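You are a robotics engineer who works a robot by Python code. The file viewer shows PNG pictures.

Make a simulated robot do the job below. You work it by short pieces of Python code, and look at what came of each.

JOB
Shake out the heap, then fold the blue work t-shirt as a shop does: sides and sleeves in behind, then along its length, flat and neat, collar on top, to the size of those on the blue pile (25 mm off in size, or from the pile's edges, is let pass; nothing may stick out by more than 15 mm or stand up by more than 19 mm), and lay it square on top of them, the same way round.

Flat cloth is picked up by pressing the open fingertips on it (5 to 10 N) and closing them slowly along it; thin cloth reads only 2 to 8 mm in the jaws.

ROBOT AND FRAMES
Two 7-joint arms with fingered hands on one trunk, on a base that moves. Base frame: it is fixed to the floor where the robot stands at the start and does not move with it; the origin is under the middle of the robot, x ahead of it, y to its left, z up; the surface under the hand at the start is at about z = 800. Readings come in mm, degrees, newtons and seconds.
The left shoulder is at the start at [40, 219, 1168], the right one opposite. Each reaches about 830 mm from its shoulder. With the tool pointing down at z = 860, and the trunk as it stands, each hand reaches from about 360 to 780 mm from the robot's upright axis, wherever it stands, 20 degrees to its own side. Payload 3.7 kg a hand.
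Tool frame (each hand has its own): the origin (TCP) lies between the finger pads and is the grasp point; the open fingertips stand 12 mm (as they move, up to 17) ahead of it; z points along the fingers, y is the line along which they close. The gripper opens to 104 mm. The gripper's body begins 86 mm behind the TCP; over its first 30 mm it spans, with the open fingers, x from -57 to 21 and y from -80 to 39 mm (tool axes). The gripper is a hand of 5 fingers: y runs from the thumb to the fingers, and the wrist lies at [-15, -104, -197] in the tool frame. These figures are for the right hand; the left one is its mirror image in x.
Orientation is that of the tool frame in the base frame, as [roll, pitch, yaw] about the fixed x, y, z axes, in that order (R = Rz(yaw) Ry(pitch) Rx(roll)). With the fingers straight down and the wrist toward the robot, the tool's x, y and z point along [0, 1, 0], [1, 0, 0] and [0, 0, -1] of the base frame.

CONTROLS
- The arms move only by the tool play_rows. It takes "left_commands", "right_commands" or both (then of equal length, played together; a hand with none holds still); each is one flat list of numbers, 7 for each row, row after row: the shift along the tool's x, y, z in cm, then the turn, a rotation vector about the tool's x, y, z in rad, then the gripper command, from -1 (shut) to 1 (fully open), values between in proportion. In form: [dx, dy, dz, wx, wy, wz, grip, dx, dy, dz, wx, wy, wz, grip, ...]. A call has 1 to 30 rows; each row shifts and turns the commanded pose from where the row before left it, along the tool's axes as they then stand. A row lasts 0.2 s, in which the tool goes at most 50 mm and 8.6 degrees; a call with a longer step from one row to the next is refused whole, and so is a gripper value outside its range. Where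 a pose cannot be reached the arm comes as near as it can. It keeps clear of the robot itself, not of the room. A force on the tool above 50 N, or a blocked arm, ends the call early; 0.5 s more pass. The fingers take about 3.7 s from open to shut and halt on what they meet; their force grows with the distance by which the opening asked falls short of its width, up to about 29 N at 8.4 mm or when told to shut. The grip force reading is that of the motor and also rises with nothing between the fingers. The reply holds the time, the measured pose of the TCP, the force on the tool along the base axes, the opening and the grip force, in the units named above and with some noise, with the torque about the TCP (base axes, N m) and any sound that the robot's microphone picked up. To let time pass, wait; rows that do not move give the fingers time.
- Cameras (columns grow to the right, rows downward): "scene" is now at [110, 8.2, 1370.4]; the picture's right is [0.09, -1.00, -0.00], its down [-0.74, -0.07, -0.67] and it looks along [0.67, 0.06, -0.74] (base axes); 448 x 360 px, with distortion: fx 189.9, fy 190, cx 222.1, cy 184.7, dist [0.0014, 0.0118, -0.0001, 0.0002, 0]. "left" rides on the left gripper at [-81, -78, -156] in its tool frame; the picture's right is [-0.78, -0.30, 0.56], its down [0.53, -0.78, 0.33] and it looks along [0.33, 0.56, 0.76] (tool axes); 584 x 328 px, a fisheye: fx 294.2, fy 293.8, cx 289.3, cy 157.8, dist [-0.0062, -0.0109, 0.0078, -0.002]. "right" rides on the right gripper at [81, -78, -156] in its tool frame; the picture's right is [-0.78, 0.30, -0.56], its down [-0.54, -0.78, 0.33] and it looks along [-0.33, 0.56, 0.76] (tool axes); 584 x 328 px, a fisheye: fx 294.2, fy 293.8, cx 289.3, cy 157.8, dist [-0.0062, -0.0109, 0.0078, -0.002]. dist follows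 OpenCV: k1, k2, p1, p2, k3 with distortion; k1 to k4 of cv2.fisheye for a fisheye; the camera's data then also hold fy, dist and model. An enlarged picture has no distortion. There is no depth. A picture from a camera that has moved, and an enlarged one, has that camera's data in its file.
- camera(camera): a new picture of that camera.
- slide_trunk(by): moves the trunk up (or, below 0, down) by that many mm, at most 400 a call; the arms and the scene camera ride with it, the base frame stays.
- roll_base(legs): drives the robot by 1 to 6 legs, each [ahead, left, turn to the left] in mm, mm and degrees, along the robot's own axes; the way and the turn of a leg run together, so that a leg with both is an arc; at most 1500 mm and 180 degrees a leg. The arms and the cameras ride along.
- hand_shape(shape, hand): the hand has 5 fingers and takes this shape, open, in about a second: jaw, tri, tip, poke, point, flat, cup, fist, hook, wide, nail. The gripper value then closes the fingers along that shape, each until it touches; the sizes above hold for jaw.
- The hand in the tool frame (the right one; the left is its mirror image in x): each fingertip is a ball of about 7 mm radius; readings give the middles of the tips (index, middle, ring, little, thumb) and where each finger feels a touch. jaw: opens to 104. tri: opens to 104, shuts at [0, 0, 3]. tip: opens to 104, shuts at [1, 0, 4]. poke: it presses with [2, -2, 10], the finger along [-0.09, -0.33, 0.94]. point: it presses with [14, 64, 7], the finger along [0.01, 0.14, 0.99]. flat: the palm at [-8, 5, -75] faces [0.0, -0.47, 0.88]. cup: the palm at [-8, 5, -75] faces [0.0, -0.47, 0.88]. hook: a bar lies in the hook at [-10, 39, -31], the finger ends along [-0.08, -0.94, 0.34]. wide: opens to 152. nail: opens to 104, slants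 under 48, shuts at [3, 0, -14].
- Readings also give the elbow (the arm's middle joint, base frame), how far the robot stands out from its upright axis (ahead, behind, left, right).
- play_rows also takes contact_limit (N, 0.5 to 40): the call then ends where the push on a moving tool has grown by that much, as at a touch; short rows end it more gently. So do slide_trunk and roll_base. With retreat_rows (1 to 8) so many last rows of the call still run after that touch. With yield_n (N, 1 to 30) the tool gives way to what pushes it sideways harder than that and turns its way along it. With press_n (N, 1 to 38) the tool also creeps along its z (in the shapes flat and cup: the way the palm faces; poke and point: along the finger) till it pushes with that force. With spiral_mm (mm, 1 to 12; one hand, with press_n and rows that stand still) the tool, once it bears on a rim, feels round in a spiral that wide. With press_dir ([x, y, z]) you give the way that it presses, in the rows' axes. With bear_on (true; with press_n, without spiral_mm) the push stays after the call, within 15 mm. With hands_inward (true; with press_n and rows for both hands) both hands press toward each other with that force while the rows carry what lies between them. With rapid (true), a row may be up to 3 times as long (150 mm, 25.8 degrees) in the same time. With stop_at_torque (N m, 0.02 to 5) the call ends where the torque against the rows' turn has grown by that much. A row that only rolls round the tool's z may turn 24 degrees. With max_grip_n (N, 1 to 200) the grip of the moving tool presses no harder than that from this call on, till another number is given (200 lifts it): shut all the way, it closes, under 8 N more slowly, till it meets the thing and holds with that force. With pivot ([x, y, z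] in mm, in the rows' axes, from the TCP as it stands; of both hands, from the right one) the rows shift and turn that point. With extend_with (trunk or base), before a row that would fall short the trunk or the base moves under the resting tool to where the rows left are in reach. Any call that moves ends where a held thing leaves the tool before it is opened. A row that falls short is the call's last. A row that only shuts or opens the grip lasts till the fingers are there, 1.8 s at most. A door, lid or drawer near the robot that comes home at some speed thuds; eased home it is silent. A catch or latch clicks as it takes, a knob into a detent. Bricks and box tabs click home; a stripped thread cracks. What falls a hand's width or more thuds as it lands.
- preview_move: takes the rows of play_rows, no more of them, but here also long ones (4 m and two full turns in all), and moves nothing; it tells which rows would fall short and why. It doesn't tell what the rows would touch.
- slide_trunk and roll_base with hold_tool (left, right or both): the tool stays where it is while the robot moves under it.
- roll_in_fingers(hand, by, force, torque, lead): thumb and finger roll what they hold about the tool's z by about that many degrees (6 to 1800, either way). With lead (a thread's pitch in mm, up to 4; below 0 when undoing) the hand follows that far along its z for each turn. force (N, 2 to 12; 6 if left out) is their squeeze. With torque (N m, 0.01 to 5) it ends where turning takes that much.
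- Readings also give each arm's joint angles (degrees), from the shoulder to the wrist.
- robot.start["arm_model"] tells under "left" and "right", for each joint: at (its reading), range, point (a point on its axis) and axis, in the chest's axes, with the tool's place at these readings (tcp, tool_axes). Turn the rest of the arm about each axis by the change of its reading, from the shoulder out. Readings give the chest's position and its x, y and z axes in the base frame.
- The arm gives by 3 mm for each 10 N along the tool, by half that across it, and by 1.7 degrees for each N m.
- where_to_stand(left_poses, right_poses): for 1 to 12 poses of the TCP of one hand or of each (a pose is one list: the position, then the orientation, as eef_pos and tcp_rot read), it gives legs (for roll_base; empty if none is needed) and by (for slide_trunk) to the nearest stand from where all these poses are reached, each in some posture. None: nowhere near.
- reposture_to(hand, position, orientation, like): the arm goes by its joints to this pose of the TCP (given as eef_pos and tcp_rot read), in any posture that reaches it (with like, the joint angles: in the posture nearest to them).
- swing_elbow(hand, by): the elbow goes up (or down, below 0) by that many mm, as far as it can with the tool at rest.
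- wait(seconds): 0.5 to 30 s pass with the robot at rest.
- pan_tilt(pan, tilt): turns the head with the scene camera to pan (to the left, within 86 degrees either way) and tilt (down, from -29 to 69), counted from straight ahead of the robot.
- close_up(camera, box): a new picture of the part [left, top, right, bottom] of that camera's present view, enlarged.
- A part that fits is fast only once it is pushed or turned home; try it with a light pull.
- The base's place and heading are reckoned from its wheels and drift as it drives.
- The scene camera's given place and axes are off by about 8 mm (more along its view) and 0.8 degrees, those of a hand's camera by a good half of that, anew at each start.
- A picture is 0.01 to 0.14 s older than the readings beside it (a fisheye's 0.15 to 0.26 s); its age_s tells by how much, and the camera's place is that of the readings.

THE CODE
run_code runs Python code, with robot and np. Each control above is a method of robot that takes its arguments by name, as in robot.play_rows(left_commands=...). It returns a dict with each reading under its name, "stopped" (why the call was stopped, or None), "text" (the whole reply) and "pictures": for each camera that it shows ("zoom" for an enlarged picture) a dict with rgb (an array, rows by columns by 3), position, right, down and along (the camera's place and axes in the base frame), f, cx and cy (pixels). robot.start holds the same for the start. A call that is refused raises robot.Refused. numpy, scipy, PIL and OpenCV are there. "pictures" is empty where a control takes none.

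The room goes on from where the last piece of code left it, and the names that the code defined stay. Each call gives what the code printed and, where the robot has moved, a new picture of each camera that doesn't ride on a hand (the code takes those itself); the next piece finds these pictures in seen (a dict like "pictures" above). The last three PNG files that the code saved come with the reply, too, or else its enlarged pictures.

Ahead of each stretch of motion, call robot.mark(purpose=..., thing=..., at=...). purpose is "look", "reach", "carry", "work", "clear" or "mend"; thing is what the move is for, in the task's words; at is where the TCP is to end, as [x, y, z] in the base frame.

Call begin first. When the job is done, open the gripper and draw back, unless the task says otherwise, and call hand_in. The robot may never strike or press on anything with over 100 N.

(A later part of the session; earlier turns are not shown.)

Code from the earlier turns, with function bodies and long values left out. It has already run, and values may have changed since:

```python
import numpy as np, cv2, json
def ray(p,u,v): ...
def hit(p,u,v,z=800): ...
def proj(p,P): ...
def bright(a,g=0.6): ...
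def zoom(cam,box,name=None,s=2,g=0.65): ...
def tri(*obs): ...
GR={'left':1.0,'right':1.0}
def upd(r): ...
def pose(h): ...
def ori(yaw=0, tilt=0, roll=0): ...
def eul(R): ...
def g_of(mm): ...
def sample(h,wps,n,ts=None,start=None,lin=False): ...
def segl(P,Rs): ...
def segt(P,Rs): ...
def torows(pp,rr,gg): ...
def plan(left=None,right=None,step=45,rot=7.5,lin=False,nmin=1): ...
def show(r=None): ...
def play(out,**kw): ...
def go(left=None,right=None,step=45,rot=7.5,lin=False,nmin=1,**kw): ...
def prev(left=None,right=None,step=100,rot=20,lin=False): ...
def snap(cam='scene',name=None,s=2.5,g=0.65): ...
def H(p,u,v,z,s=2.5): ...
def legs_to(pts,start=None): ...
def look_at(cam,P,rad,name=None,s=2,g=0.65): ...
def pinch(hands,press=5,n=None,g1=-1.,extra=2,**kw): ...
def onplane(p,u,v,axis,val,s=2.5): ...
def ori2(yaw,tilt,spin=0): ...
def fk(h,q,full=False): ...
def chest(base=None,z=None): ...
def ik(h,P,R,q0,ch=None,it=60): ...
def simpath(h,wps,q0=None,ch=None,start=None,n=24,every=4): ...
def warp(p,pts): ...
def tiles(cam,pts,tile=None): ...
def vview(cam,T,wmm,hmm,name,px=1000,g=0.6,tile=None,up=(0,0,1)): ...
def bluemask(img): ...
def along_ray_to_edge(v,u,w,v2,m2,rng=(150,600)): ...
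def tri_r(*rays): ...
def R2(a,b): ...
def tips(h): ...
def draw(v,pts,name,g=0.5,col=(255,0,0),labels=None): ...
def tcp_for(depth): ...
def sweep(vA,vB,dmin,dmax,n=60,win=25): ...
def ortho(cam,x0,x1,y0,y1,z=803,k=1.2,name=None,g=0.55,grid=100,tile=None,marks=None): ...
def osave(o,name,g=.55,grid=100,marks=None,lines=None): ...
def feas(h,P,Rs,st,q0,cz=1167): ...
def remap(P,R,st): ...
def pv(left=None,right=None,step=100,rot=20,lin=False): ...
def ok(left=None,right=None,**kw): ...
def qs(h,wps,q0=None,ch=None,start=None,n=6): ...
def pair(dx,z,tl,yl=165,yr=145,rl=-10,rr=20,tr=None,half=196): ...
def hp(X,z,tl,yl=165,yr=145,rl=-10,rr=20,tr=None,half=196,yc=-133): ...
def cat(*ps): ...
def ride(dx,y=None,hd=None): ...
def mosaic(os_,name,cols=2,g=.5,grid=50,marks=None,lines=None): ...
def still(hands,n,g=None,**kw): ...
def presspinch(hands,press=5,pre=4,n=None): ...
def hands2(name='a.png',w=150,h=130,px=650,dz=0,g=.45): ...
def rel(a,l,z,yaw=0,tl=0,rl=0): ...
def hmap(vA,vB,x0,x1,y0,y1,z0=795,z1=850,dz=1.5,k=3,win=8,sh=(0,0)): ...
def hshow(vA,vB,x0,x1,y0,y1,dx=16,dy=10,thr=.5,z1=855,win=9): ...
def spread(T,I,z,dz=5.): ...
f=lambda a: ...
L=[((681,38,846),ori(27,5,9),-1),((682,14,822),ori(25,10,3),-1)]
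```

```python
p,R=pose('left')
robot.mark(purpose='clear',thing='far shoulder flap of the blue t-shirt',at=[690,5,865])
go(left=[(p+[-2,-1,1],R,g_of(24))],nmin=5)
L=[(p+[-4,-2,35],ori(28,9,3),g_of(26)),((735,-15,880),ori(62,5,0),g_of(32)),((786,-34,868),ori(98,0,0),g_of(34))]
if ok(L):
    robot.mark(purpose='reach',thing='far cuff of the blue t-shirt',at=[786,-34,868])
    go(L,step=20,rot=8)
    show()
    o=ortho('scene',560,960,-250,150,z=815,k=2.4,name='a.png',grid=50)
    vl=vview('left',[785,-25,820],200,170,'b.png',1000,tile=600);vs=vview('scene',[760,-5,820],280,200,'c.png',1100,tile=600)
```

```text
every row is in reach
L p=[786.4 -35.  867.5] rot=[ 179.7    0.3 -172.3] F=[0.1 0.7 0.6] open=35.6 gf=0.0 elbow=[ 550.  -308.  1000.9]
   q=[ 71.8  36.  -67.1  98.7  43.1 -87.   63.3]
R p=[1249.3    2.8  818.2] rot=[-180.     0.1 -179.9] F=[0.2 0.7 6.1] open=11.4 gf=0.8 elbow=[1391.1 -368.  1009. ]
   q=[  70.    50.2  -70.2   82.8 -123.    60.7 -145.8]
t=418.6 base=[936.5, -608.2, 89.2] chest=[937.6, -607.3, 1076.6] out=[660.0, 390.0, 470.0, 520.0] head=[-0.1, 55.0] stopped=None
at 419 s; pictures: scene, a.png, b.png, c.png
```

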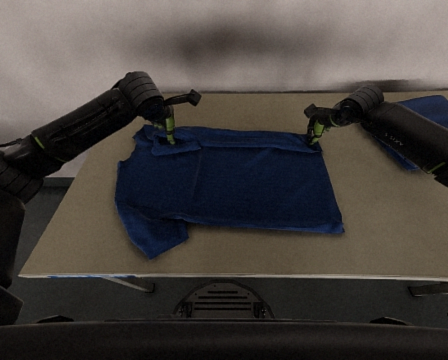

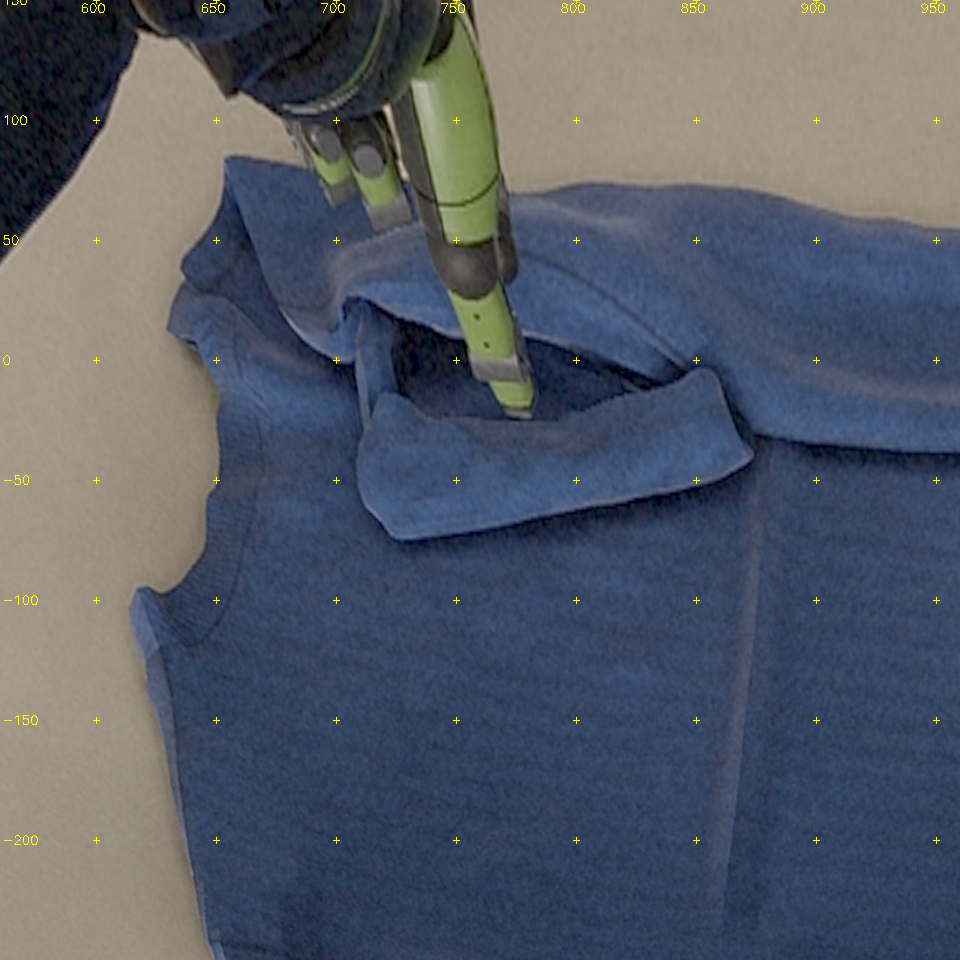

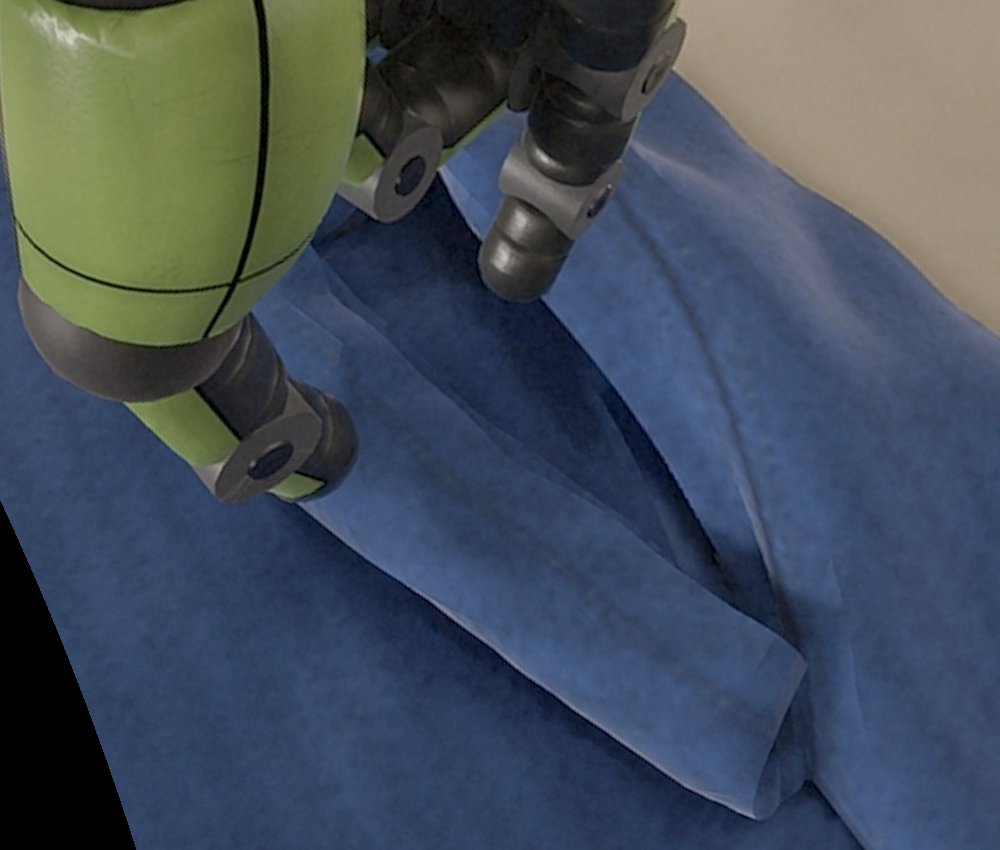

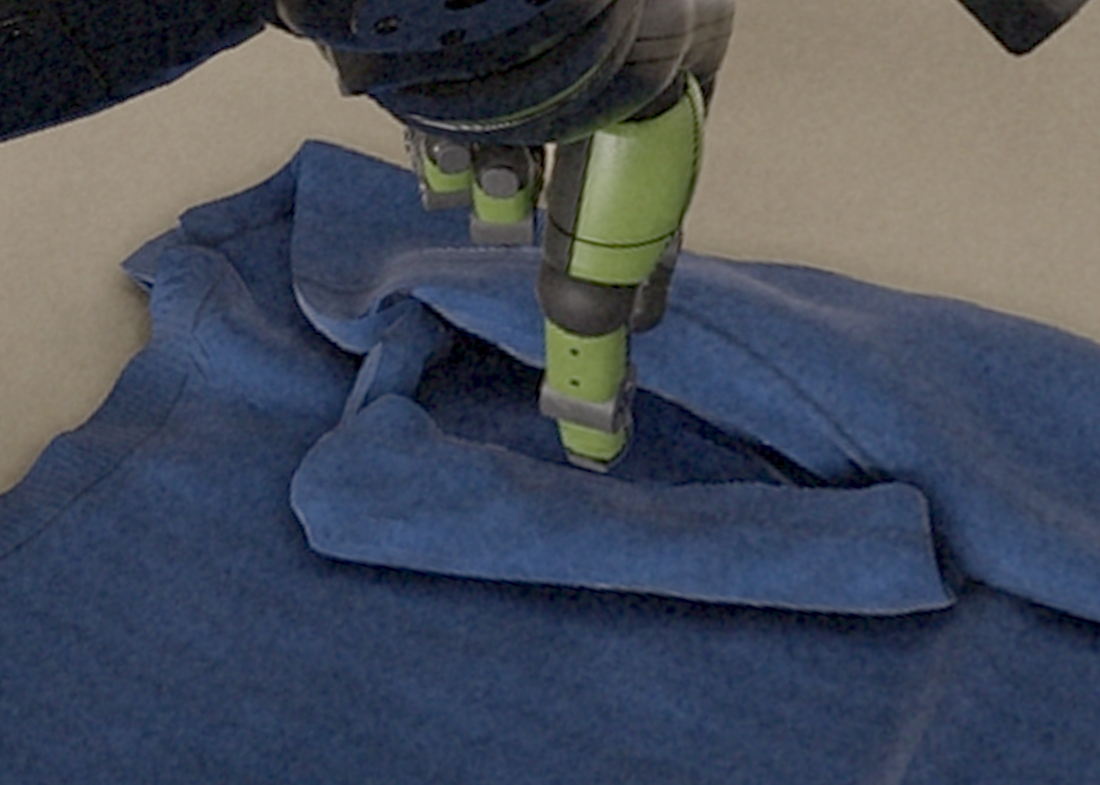

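```python
for uv in[(400,350),(470,420),(560,480),(650,545),(805,660)]: print('edge',uv,hit(vl,*uv,813).round())
for uv in[(330,525),(400,580),(520,665),(760,818)]: print('fold',uv,hit(vl,*uv,818).round())
for uv in[(545,300),(620,400),(690,510)]: print('lip',uv,hit(vl,*uv,822).round())
_=hshow(vl,vs,740,860,-90,40,dx=10,dy=8,win=7)
```

```text
edge (400, 350) [754. -27. 813.]
edge (470, 420) [777. -26. 813.]
edge (560, 480) [799. -21. 813.]
edge (650, 545) [822. -18. 813.]
edge (805, 660) [857. -12. 813.]
fold (330, 525) [780. -64. 818.]
fold (400, 580) [798. -60. 818.]
fold (520, 665) [825. -54. 818.]
fold (760, 818) [871. -40. 818.]
lip (545, 300) [769.   1. 822.]
lip (620, 400) [797.  -4. 822.]
lip (690, 510) [824. -10. 822.]
(0.434, 3, 3)
       740  750  760  770  780  790  800  810  820  830  840  850
   40    .    .    .    .   38   31   30   28   26   25   24   17
   32    .    .    .    .    .   31   31   29   29   26   25    .
   24    .    .    .    .    .   31   32   32   31    .   25    .
   16   44    .    .    .    .   31   30   30   28   29   27   24
    8   21   26    .    .    .   19   30   28   26    .   27    .
    0   20    .    .   54   21   19   15   16   15   21    .   20
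   -8   22   23    .    .   22    .   13   15   13   13    .   22
  -16    .    .    .    .    .    .   12   15    .   49   21   24
  -24   49   16   14    .    .    .   13   15   17   48   21   24
  -32   17   17   15   12    .   14    .   17   18   19   21   23
  -40    .    .    .    .   17    .   17   18   17    7    7    7
  -48    .    .    .    .    .    7    8    7    7    7    7    7
  -56    .    .   51    .    9    8    8    7    7    7    6    .
  -64   28    .    .    8    9    9    8    7    6    7   45    .
  -72   -2    .    .    7    9    4    5    .    6    .    .    .
  -80   18   18    5    .    .   24    5   18    .    .    .    .
  -88   18    5    5    5    6    4    4    5   34    .    .    .
at 419 s; pictures: none, as the robot has not moved
```

```python
R=ori(97,0,0);P=np.array([777,-35,817.])
L=[(P+[0,0,22],R,g_of(32)),(P,R,g_of(32))]
if ok(L):
    robot.mark(purpose='mend',thing='far cuff of the blue t-shirt',at=P.tolist())
    go(L,step=9,rot=6)
    still(['left'],1)
    show();print(tips('left')[[0,4]].round(1))
    vl=vview('left',P,150,120,'a.png',900,tile=600);vs=vview('scene',P,200,140,'b.png',900,tile=600)
```

```text
every row is in reach
L p=[776.7 -35.  816.7] rot=[ 180.    -0.1 -172.9] F=[0.  0.5 0.5] open=30.4 gf=0.0 elbow=[ 544.1 -319.9  977.9]
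   q=[ 66.4  37.3 -68.6  97.6  39.2 -81.4  63.2]
R p=[1249.3    2.7  818.2] rot=[-180.     0.1 -179.9] F=[0.1 0.9 6.2] open=11.4 gf=0.8 elbow=[1391.1 -368.  1009. ]
   q=[  70.    50.2  -70.2   82.8 -123.    60.7 -145.8]
t=420.7 base=[936.5, -608.2, 89.2] chest=[937.4, -607.4, 1076.6] out=[660.0, 390.0, 470.0, 520.0] head=[-0.1, 55.0] stopped=None
[[773.4 -12.5 813.1]
 [779.5 -58.2 813.1]]
at 421 s; pictures: scene, a.png, b.png
```

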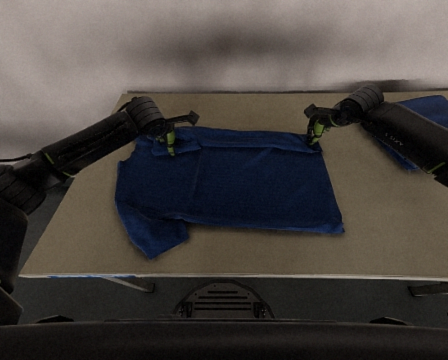

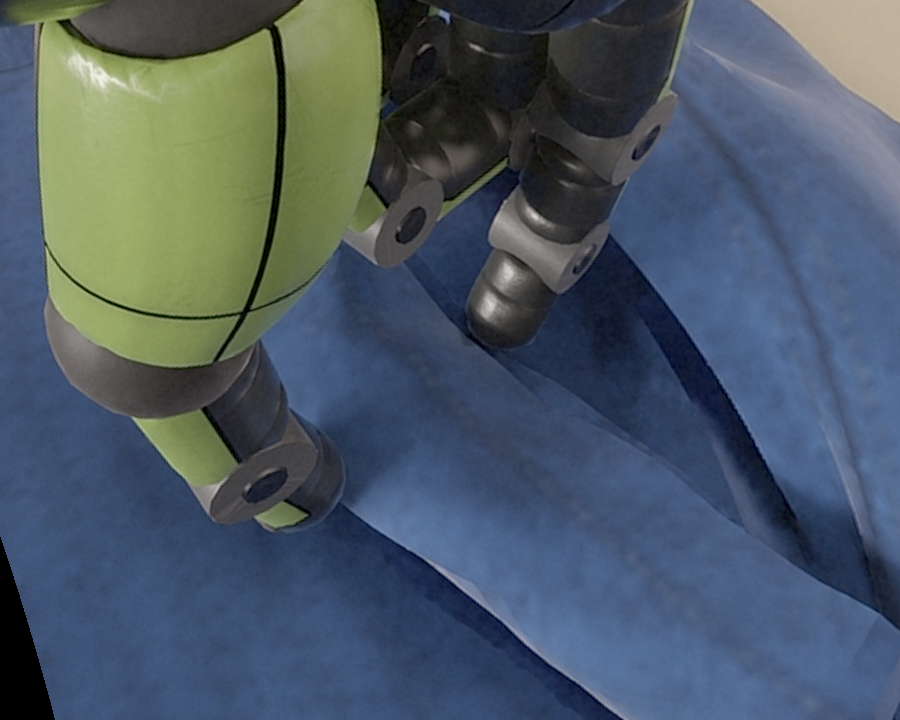

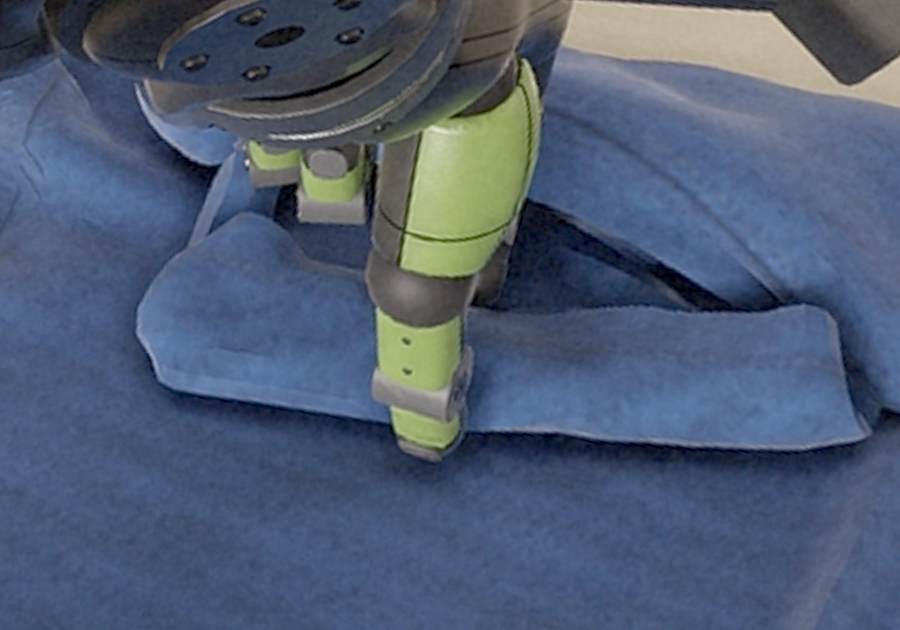

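```python
P=np.array([776,-28,817.])
L=[((777,-35,834),R,g_of(30)),((776,-29,836),R,g_of(19)),(P,R,g_of(19))]
go(L,step=6,nmin=8)
still(['left'],1)
show();print(tips('left')[[0,4]].round(1))
vl=vview('left',P,150,120,'a.png',900,tile=600);vs=vview('scene',P,200,140,'b.png',900,tile=600)
```

```text
L p=[775.9 -28.7 817.8] rot=[ 180.    -0.1 -172.9] F=[0.  0.6 0.9] open=16.4 gf=0.1 elbow=[ 546.  -317.   980.9]
   q=[ 67.4  37.  -69.5  96.   39.9 -80.5  62.8]
R p=[1249.3    2.8  818.2] rot=[-180.     0.1 -179.9] F=[0.  0.5 6. ] open=11.4 gf=0.6 elbow=[1391.1 -368.  1009. ]
   q=[  70.1   50.2  -70.2   82.8 -122.9   60.7 -145.8]
t=424.3 base=[936.5, -608.2, 89.2] chest=[937.5, -607.3, 1076.0] out=[660.0, 390.0, 470.0, 520.0] head=[-0.1, 55.0] stopped=None
[[774.3 -12.5 813.9]
 [777.9 -45.2 814.6]]
at 424 s; pictures: scene, a.png, b.png
```

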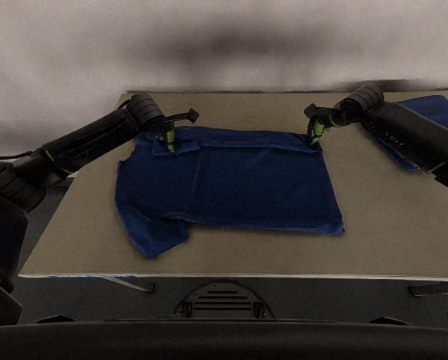

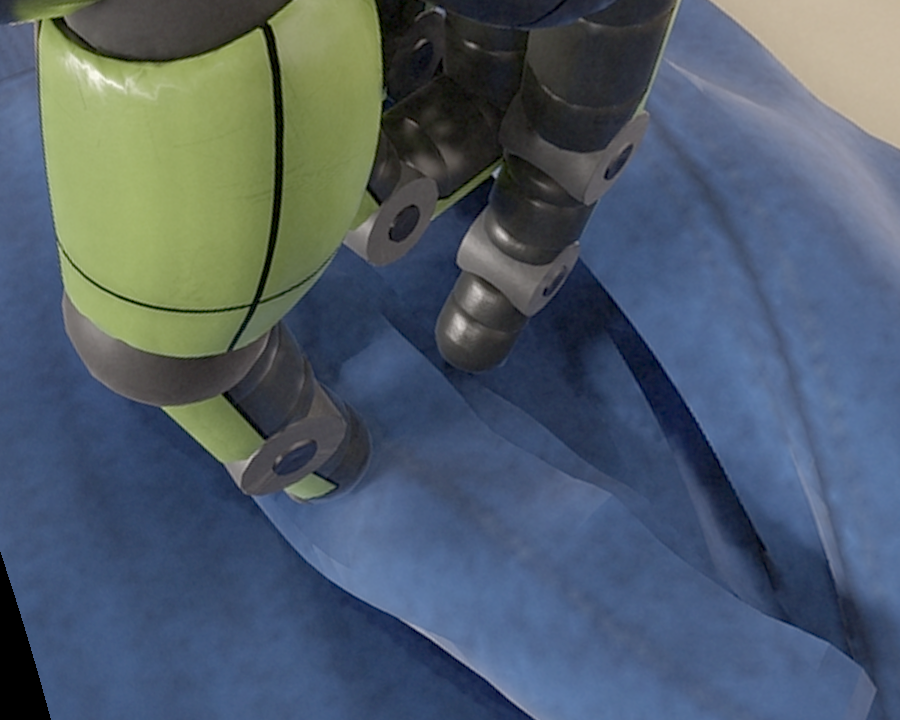

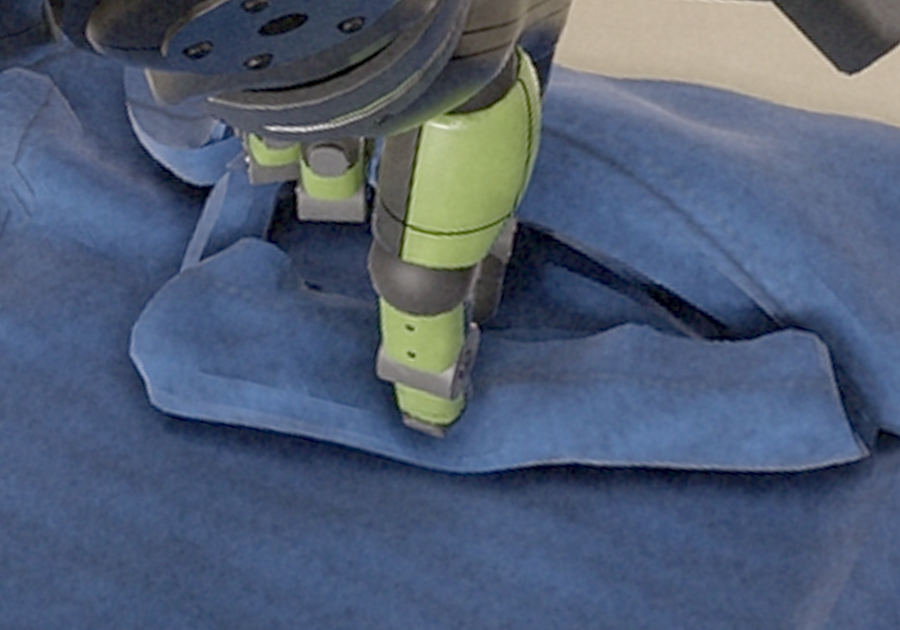

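```python
p,R=pose('left')
go(left=[(p+[0,-1,-1.2],R,-1)],nmin=5)
r=still(['left'],2);print(r['left_opening'],r['left_grasp_force'])
vview('left',P,150,120,'a.png',800,tile=600)
if r['left_opening']>4:
    L=[((778,-38,838),ori(98,6,0),-1),((783,-62,846),ori(100,18,0),-1),((790,-84,834),ori(103,30,0),-1)]
    if ok(L):
        robot.mark(purpose='work',thing='far cuff of the blue t-shirt',at=[790,-84,834])
        go(L,step=10,rot=5)
        show()
        vl=vview('left',[800,-50,820],240,190,'b.png',1000,tile=600);vs=vview('scene',[790,-40,820],300,220,'c.png',1000,tile=600)
```

```text
3.4 29.0
at 427 s; pictures: scene, a.png
```

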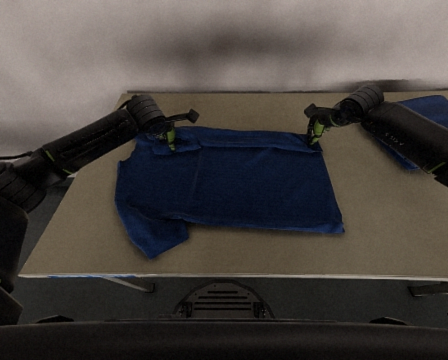

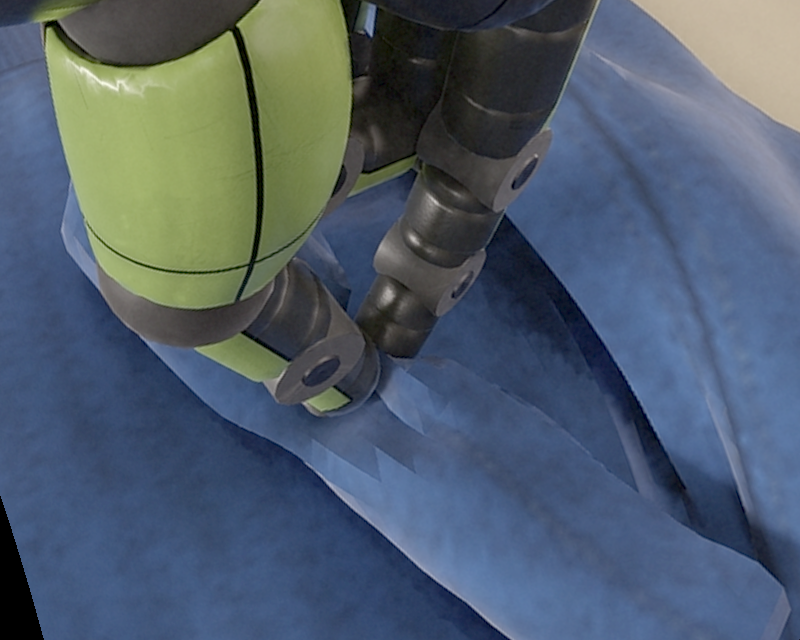

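```python
L=[((778,-38,838),ori(98,6,0),-1),((783,-62,848),ori(100,18,0),-1),((790,-86,838),ori(103,30,0),-1)]
if ok(L):
    robot.mark(purpose='work',thing='far cuff of the blue t-shirt',at=[790,-86,838])
    go(L,step=9,rot=5)
    show()
    vl=vview('left',[800,-50,820],240,190,'b.png',1000,tile=600);vs=vview('scene',[790,-40,820],300,220,'c.png',1000,tile=600)
```

```text
every row is in reach
L p=[789.8 -86.  838.4] rot=[ 150.1    0.1 -167.2] F=[-0.2  0.4  0.3] open=3.4 gf=29.1 elbow=[ 532.1 -345.   946.1]
   q=[ 58.4  40.1 -79.  122.4  -2.6 -93.8  87.2]
R p=[1249.4    2.8  818.2] rot=[-180.     0.1 -179.9] F=[0.1 0.8 6.2] open=11.4 gf=0.3 elbow=[1391.2 -368.1 1007.9]
   q=[  70.1   50.2  -70.2   82.7 -122.9   60.7 -145.9]
t=430.4 base=[936.5, -608.2, 89.2] chest=[937.6, -607.7, 1075.6] out=[660.0, 390.0, 480.0, 520.0] head=[-0.1, 55.0] stopped=None
at 431 s; pictures: scene, b.png, c.png
```

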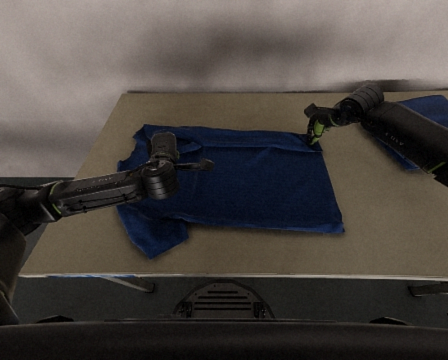

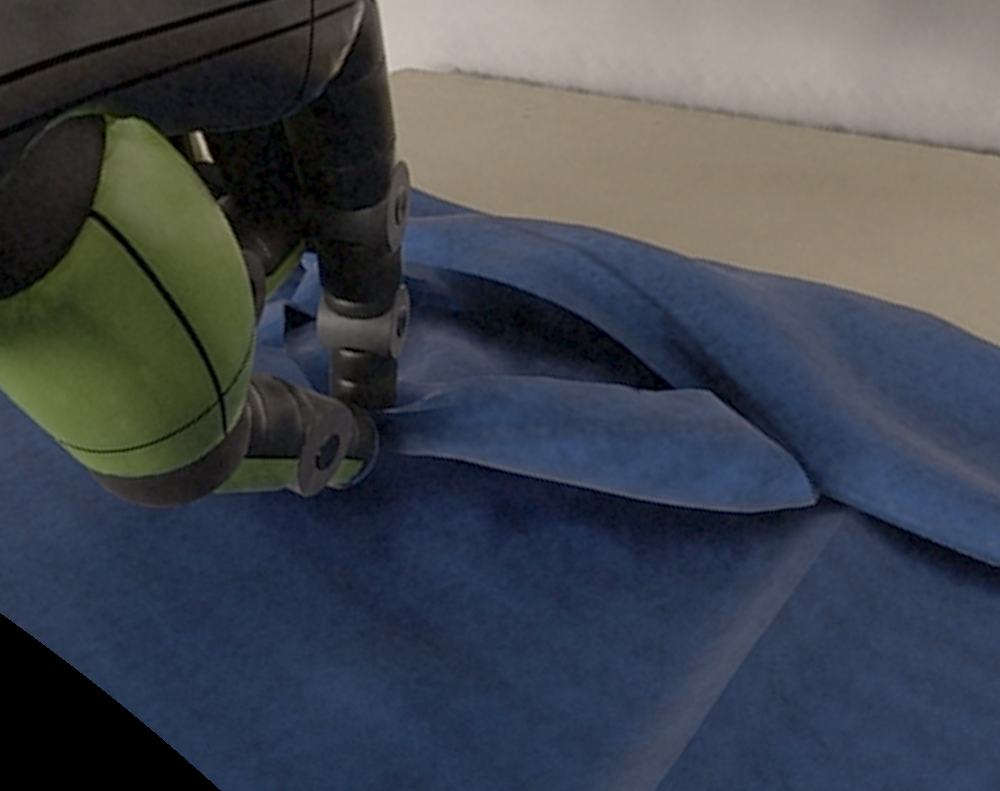

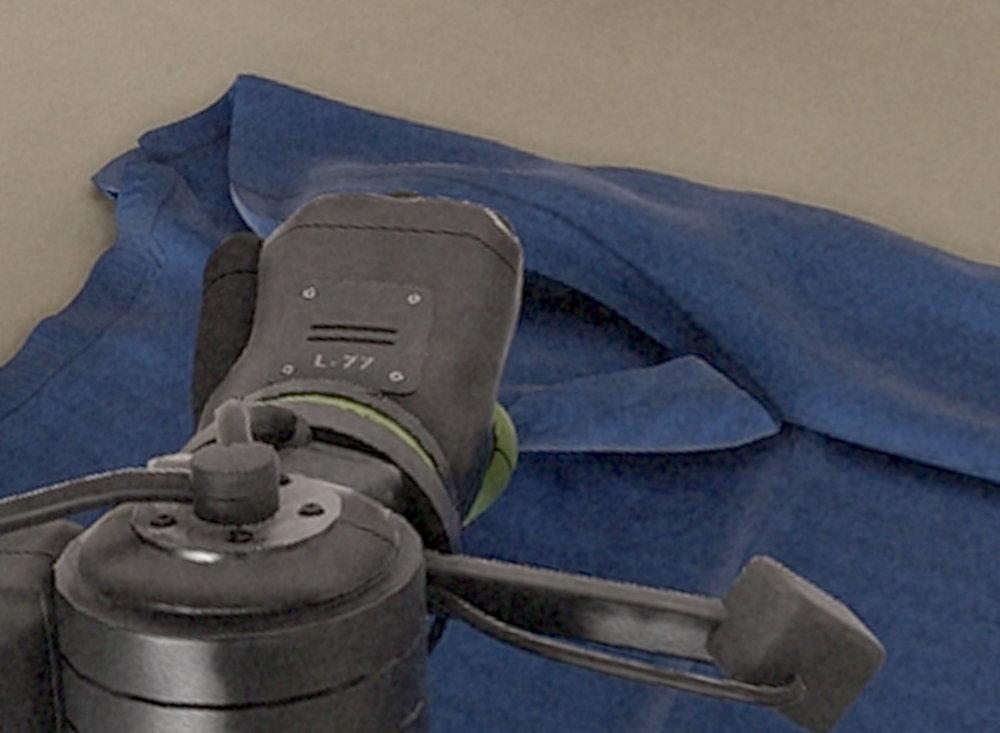

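```python
L=[((803,-104,832),ori(105,34,0),-1),((816,-116,826),ori(107,37,0),-1)]
print(qs('left',L))
if ok(L):
    robot.mark(purpose='work',thing='far cuff of the blue t-shirt',at=[816,-116,826])
    go(L,step=8,rot=5)
    show()
    vl=vview('left',[810,-60,820],240,190,'b.png',1000,tile=600);vs=vview('scene',[790,-40,820],300,220,'c.png',1000,tile=600)
```

```text
['[56, 36, -83, 123, -11, -100, 90] e0 elb[550, -343, 930]', '[55, 32, -86, 122, -17, -106, 91] e0 elb[568, -339, 916]']
every row is in reach
L p=[ 815.6 -115.9  825.9] rot=[ 143.1   -0.2 -162.9] F=[-0.5  0.2  0. ] open=3.4 gf=29.2 elbow=[ 567.8 -336.   918.1]
   q=[  54.8   32.4  -86.   122.6  -17.3 -106.3   91.5]
R p=[1249.4    2.8  818.2] rot=[-180.     0.1 -179.9] F=[0.  0.7 6.3] open=11.4 gf=0.3 elbow=[1391.  -368.  1008.9]
   q=[  70.    50.1  -70.2   82.7 -122.9   60.6 -145.9]
t=432.2 base=[936.5, -608.2, 89.2] chest=[937.8, -607.8, 1076.5] out=[660.0, 390.0, 440.0, 520.0] head=[-0.1, 55.0] stopped=None
at 432 s; pictures: scene, b.png, c.png
```

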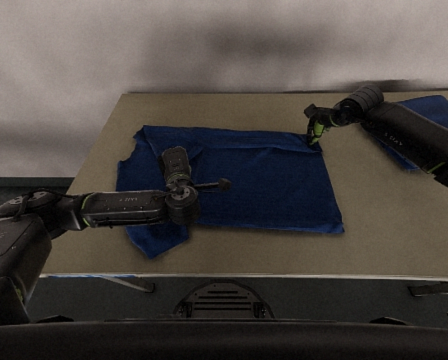

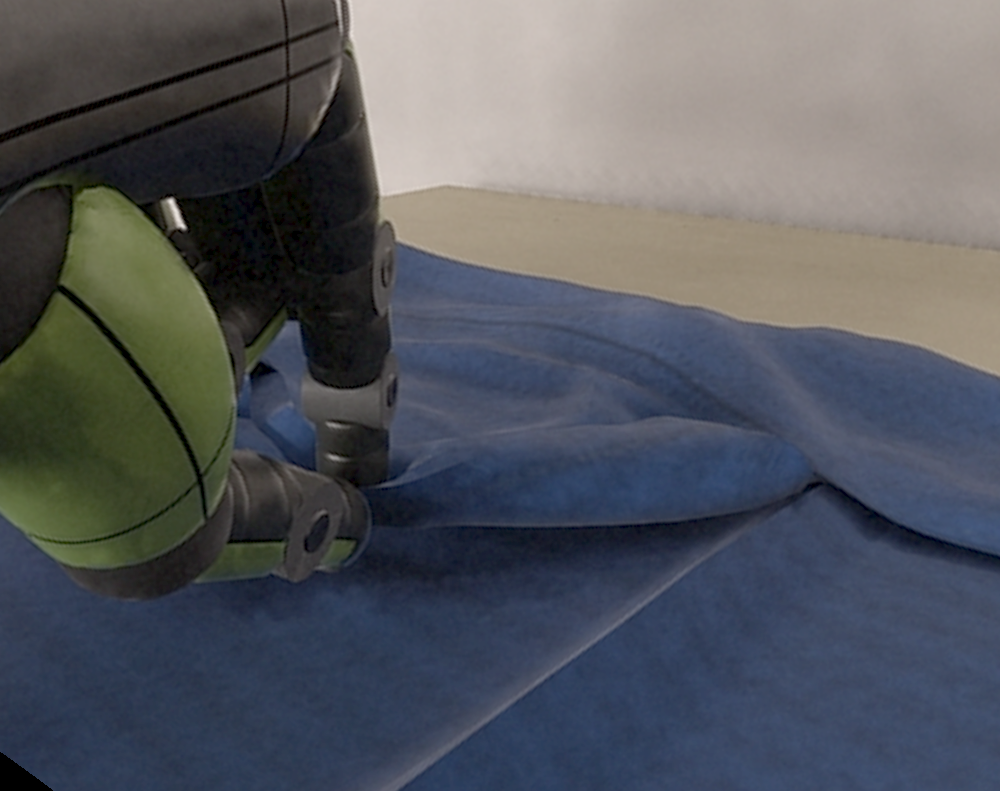

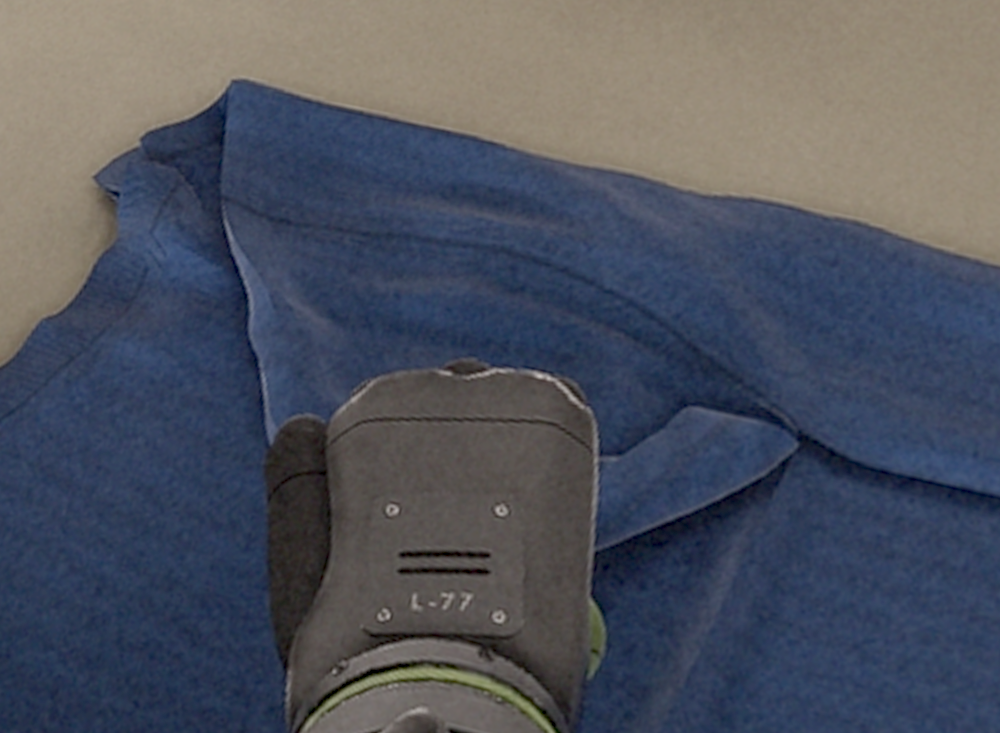

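```python
p,R=pose('left')
robot.mark(purpose='clear',thing='far cuff of the blue t-shirt',at=[830,-100,885])
go(left=[(p+[0,-1,4],R,g_of(24))],nmin=5)
L=[(p+[0,-4,40],ori(106,28,0),g_of(24)),((835,-85,885),ori(108,4,0),g_of(22))]
if ok(L):
    go(L,step=16,rot=7)
    show()
    o=ortho('scene',560,960,-250,150,z=812,k=2.4,name='a.png',grid=50)
    vl=vview('left',[810,-85,815],230,190,'b.png',1000,tile=600);vs=vview('scene',[800,-85,815],260,190,'c.png',1000,tile=600)
```

```text
every row is in reach
L p=[833.7 -85.6 885. ] rot=[ 175.6   -0.1 -161.9] F=[-0.1  0.2  0.6] open=21.8 gf=0.0 elbow=[ 601.2 -295.   959.9]
   q=[  64.9   25.4  -59.7  109.2   28.6 -109.6   75.4]
R p=[1249.5    2.8  818.2] rot=[-180.     0.1 -179.9] F=[0.1 0.7 6.1] open=11.4 gf=0.7 elbow=[1391.  -368.  1008.1]
   q=[  70.1   50.2  -70.2   82.8 -122.9   60.8 -145.9]
t=437.3 base=[936.5, -608.2, 89.2] chest=[937.9, -607.5, 1075.5] out=[660.0, 390.0, 410.0, 520.0] head=[-0.1, 55.0] stopped=None
at 437 s; pictures: scene, a.png, b.png, c.png
```

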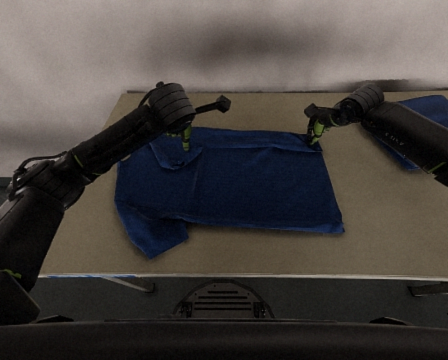

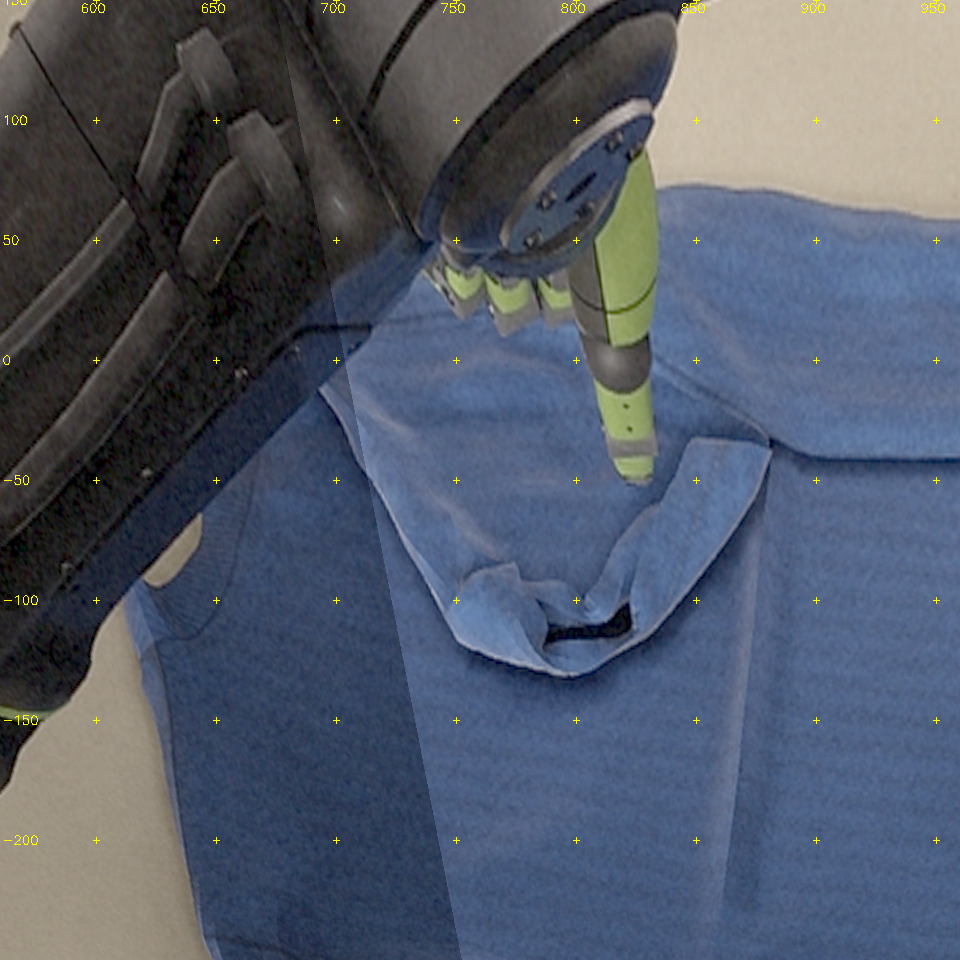

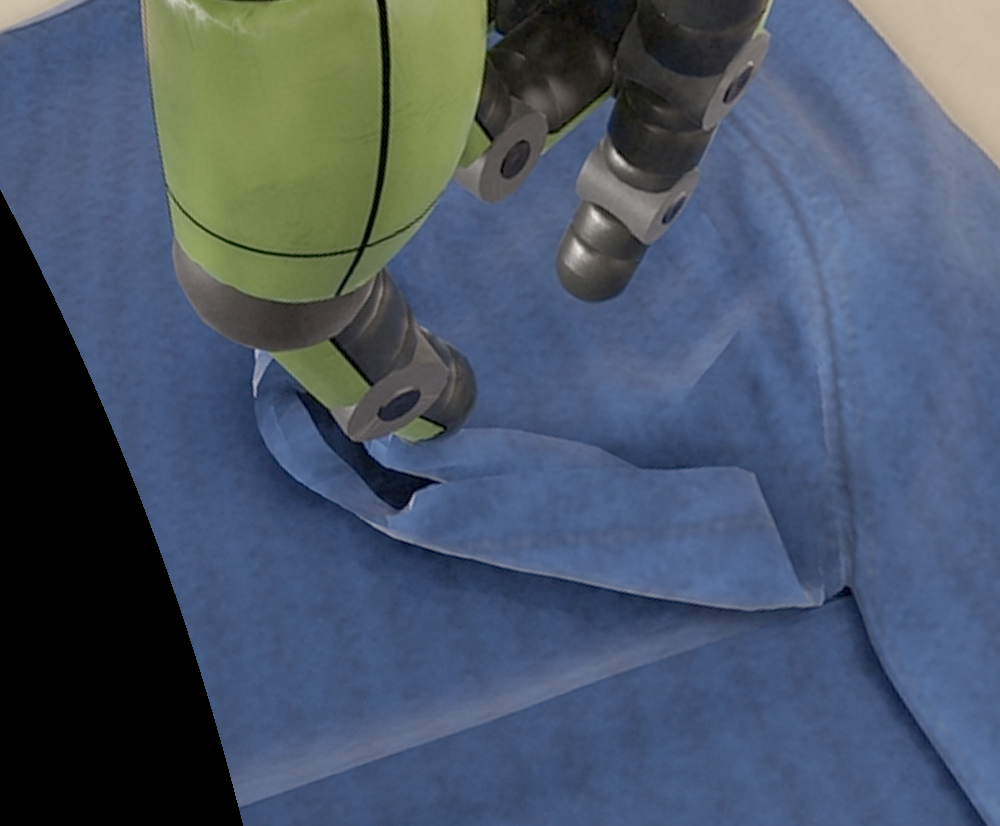

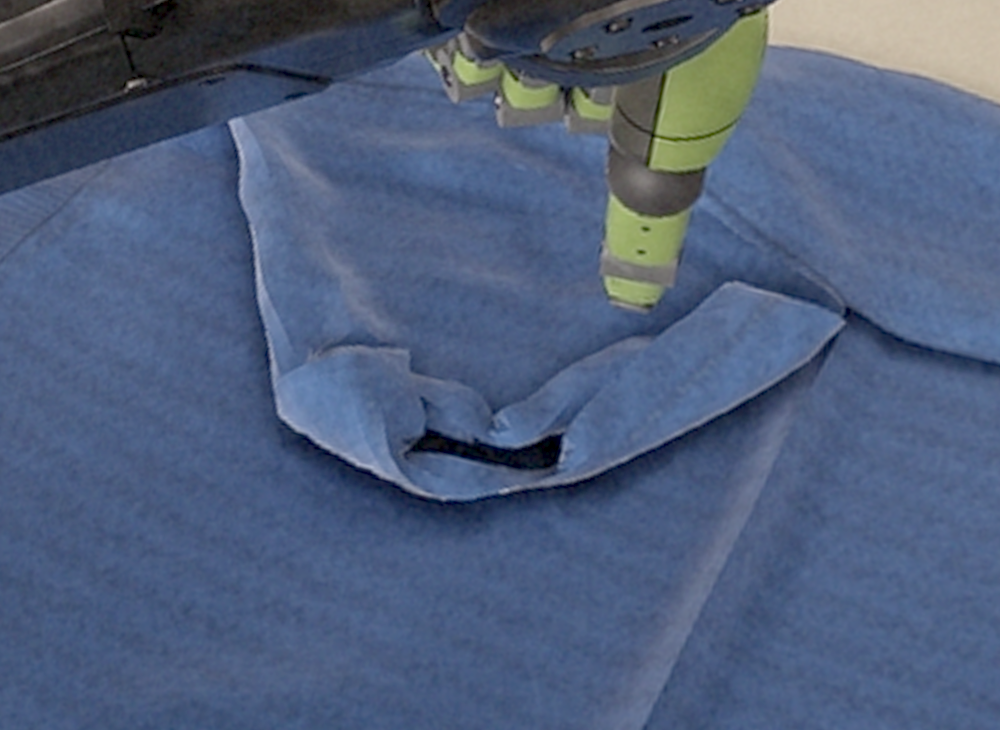

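```python
R=ori(53,0,0);u=np.array([np.cos(np.radians(-38)),np.sin(np.radians(-38)),0]);P=np.array([813,-51,817.5])
L=[(P-u*4+[0,0,25],ori(60,0,0),g_of(38)),(P,R,g_of(40))]
L2=[(P+u*55,R,g_of(40))]
print(qs('left',L+L2))
if ok(L+L2):
    robot.mark(purpose='work',thing='far cuff of the blue t-shirt',at=(P+u*90).round().tolist())
    go(L,step=12,rot=7)
    go(L2,step=8)
    show()
    o=ortho('scene',560,960,-250,150,z=812,k=2.4,name='a.png',grid=50)
    vl=vview('left',[835,-85,815],230,190,'b.png',1000,tile=600)
```

```text
['[62, 38, -57, 96, 57, -71, 20] e0 elb[541, -329, 965]', '[60, 38, -58, 94, 61, -67, 11] e0 elb[541, -334, 956]', '[59, 35, -60, 101, 55, -70, 21] e0 elb[552, -330, 948]']
every row is in reach
L p=[856.9 -84.5 818.4] rot=[-179.7    0.2  143.2] F=[-0.3  0.6  0.4] open=40.7 gf=0.0 elbow=[ 552.9 -328.   948. ]
   q=[ 59.1  35.2 -59.4 101.7  54.4 -70.7  21.1]
R p=[1249.5    2.8  818.2] rot=[-180.     0.1 -179.9] F=[0.2 0.7 6.2] open=11.4 gf=0.5 elbow=[1390.9 -368.  1009.1]
   q=[  70.    50.2  -70.2   82.8 -123.    60.6 -145.8]
t=444.1 base=[936.5, -608.2, 89.2] chest=[937.4, -607.6, 1076.5] out=[660.0, 390.0, 460.0, 520.0] head=[-0.1, 55.0] stopped=None
at 444 s; pictures: scene, a.png, b.png
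```

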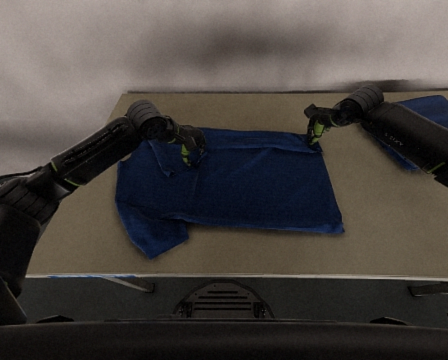

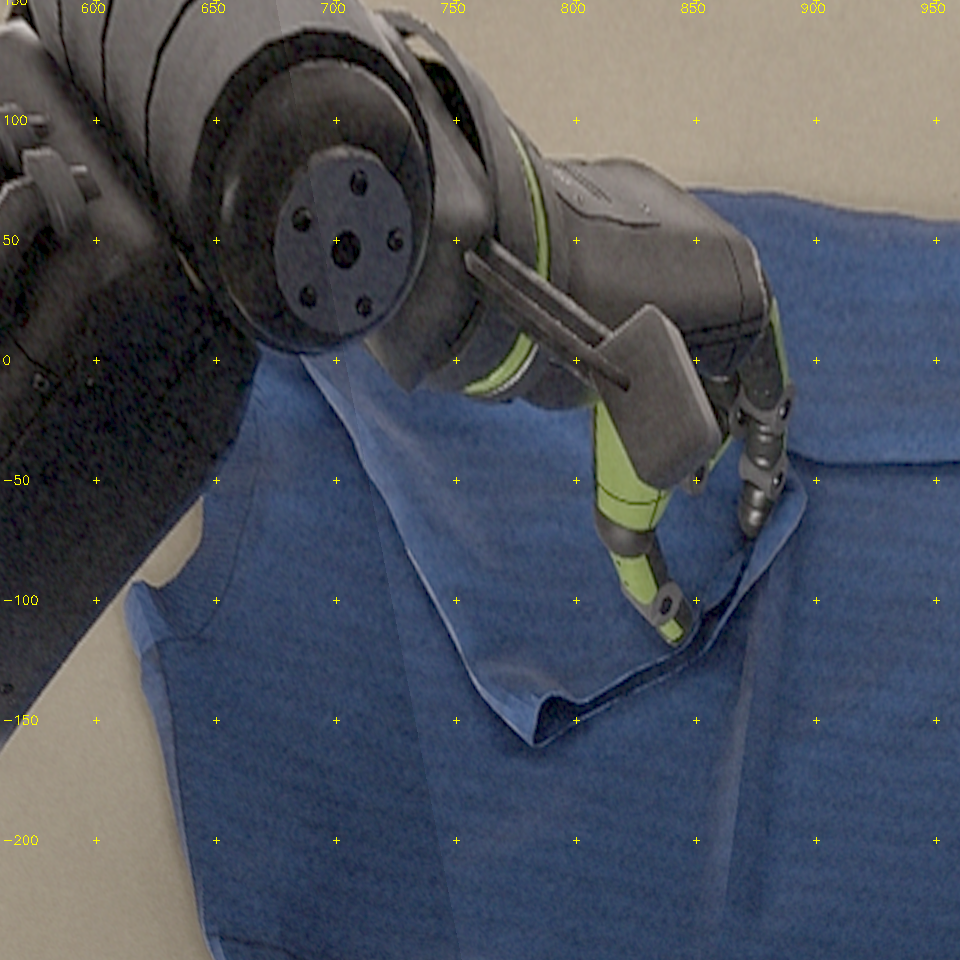

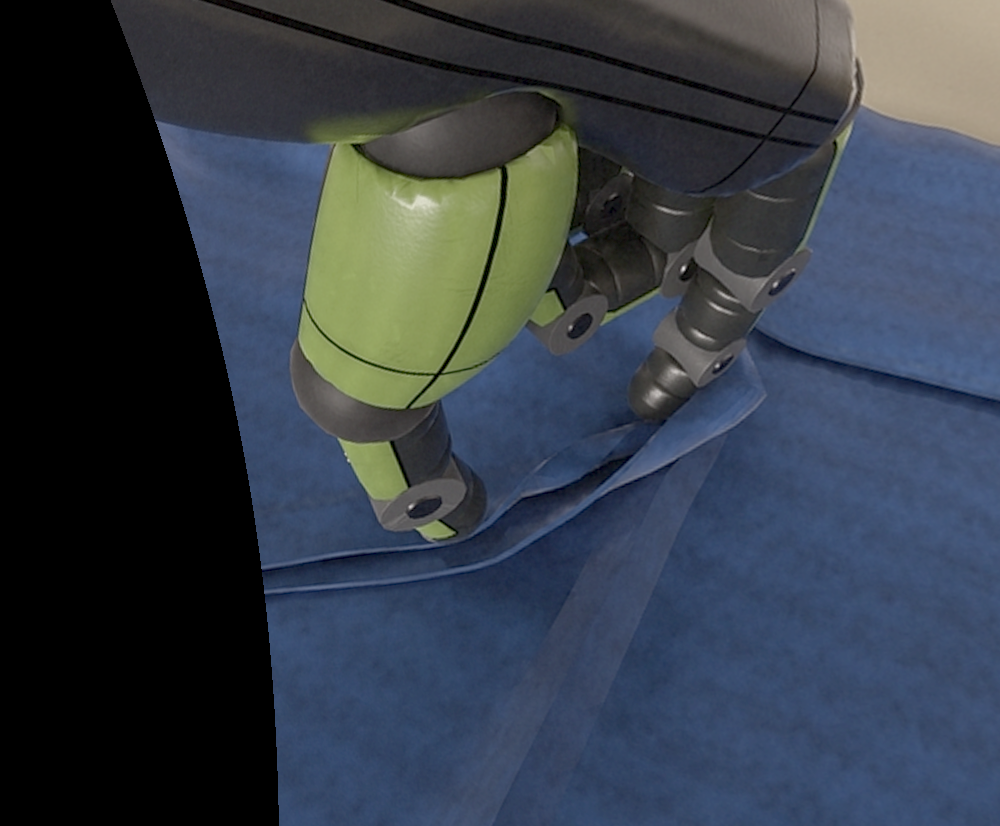

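```python
p,R=pose('left');pr,Rr_=pose('right')
go(left=[(p+u*30+[0,0,-1.5],R,GR['left'])],step=8)
robot.mark(purpose='clear',thing='far side of the blue t-shirt',at=[830,-120,960])
p,R=pose('left')
L=[(p+u*6+[0,0,30],R,GR['left']),((800,-110,960),ori(75,0,0),g_of(40))]
Rr=[(pr+[0,0,30],Rr_,g_of(16)),((1290,-80,965),ori(85,0,0),g_of(40))]
print(qs('left',L),qs('right',Rr))
if ok(L,Rr):
    go(L,Rr,step=30,rot=7)
    show()
    o=ortho('scene',560,1360,-500,300,z=808,k=1.3,name='a.png',grid=50)
```

```text
['[62, 32, -59, 106, 53, -76, 27] e0 elb[568, -317, 954]', '[72, 40, -51, 113, 58, -95, 44] e0 elb[531, -321, 1011]'] ['[73, 50, -69, 83, -121, 64, -147] e0 elb[1390, -365, 1020]', '[82, 64, -64, 101, -113, 80, -142] e0 elb[1437, -423, 1064]']
every row is in reach
L p=[ 799.5 -109.7  959.8] rot=[179.9   0.1 165. ] F=[-0.1  0.4  0.6] open=40.1 gf=0.0 elbow=[ 529.  -319.9 1011. ]
   q=[ 72.2  40.2 -50.8 113.3  58.4 -95.2  44.2]
R p=[1290.7  -80.6  962.1] rot=[-179.9    0.1  174.9] F=[ 0.9 -0.2  0.3] open=39.2 gf=0.0 elbow=[1438.  -423.9 1062.9]
   q=[  81.8   64.8  -63.4  101.4 -113.    80.5 -141.8]
t=447.4 base=[936.5, -608.2, 89.2] chest=[937.9, -607.9, 1075.2] out=[580.0, 390.0, 490.0, 570.0] head=[-0.1, 55.0] stopped=None
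at 447 s; pictures: scene, a.png
```

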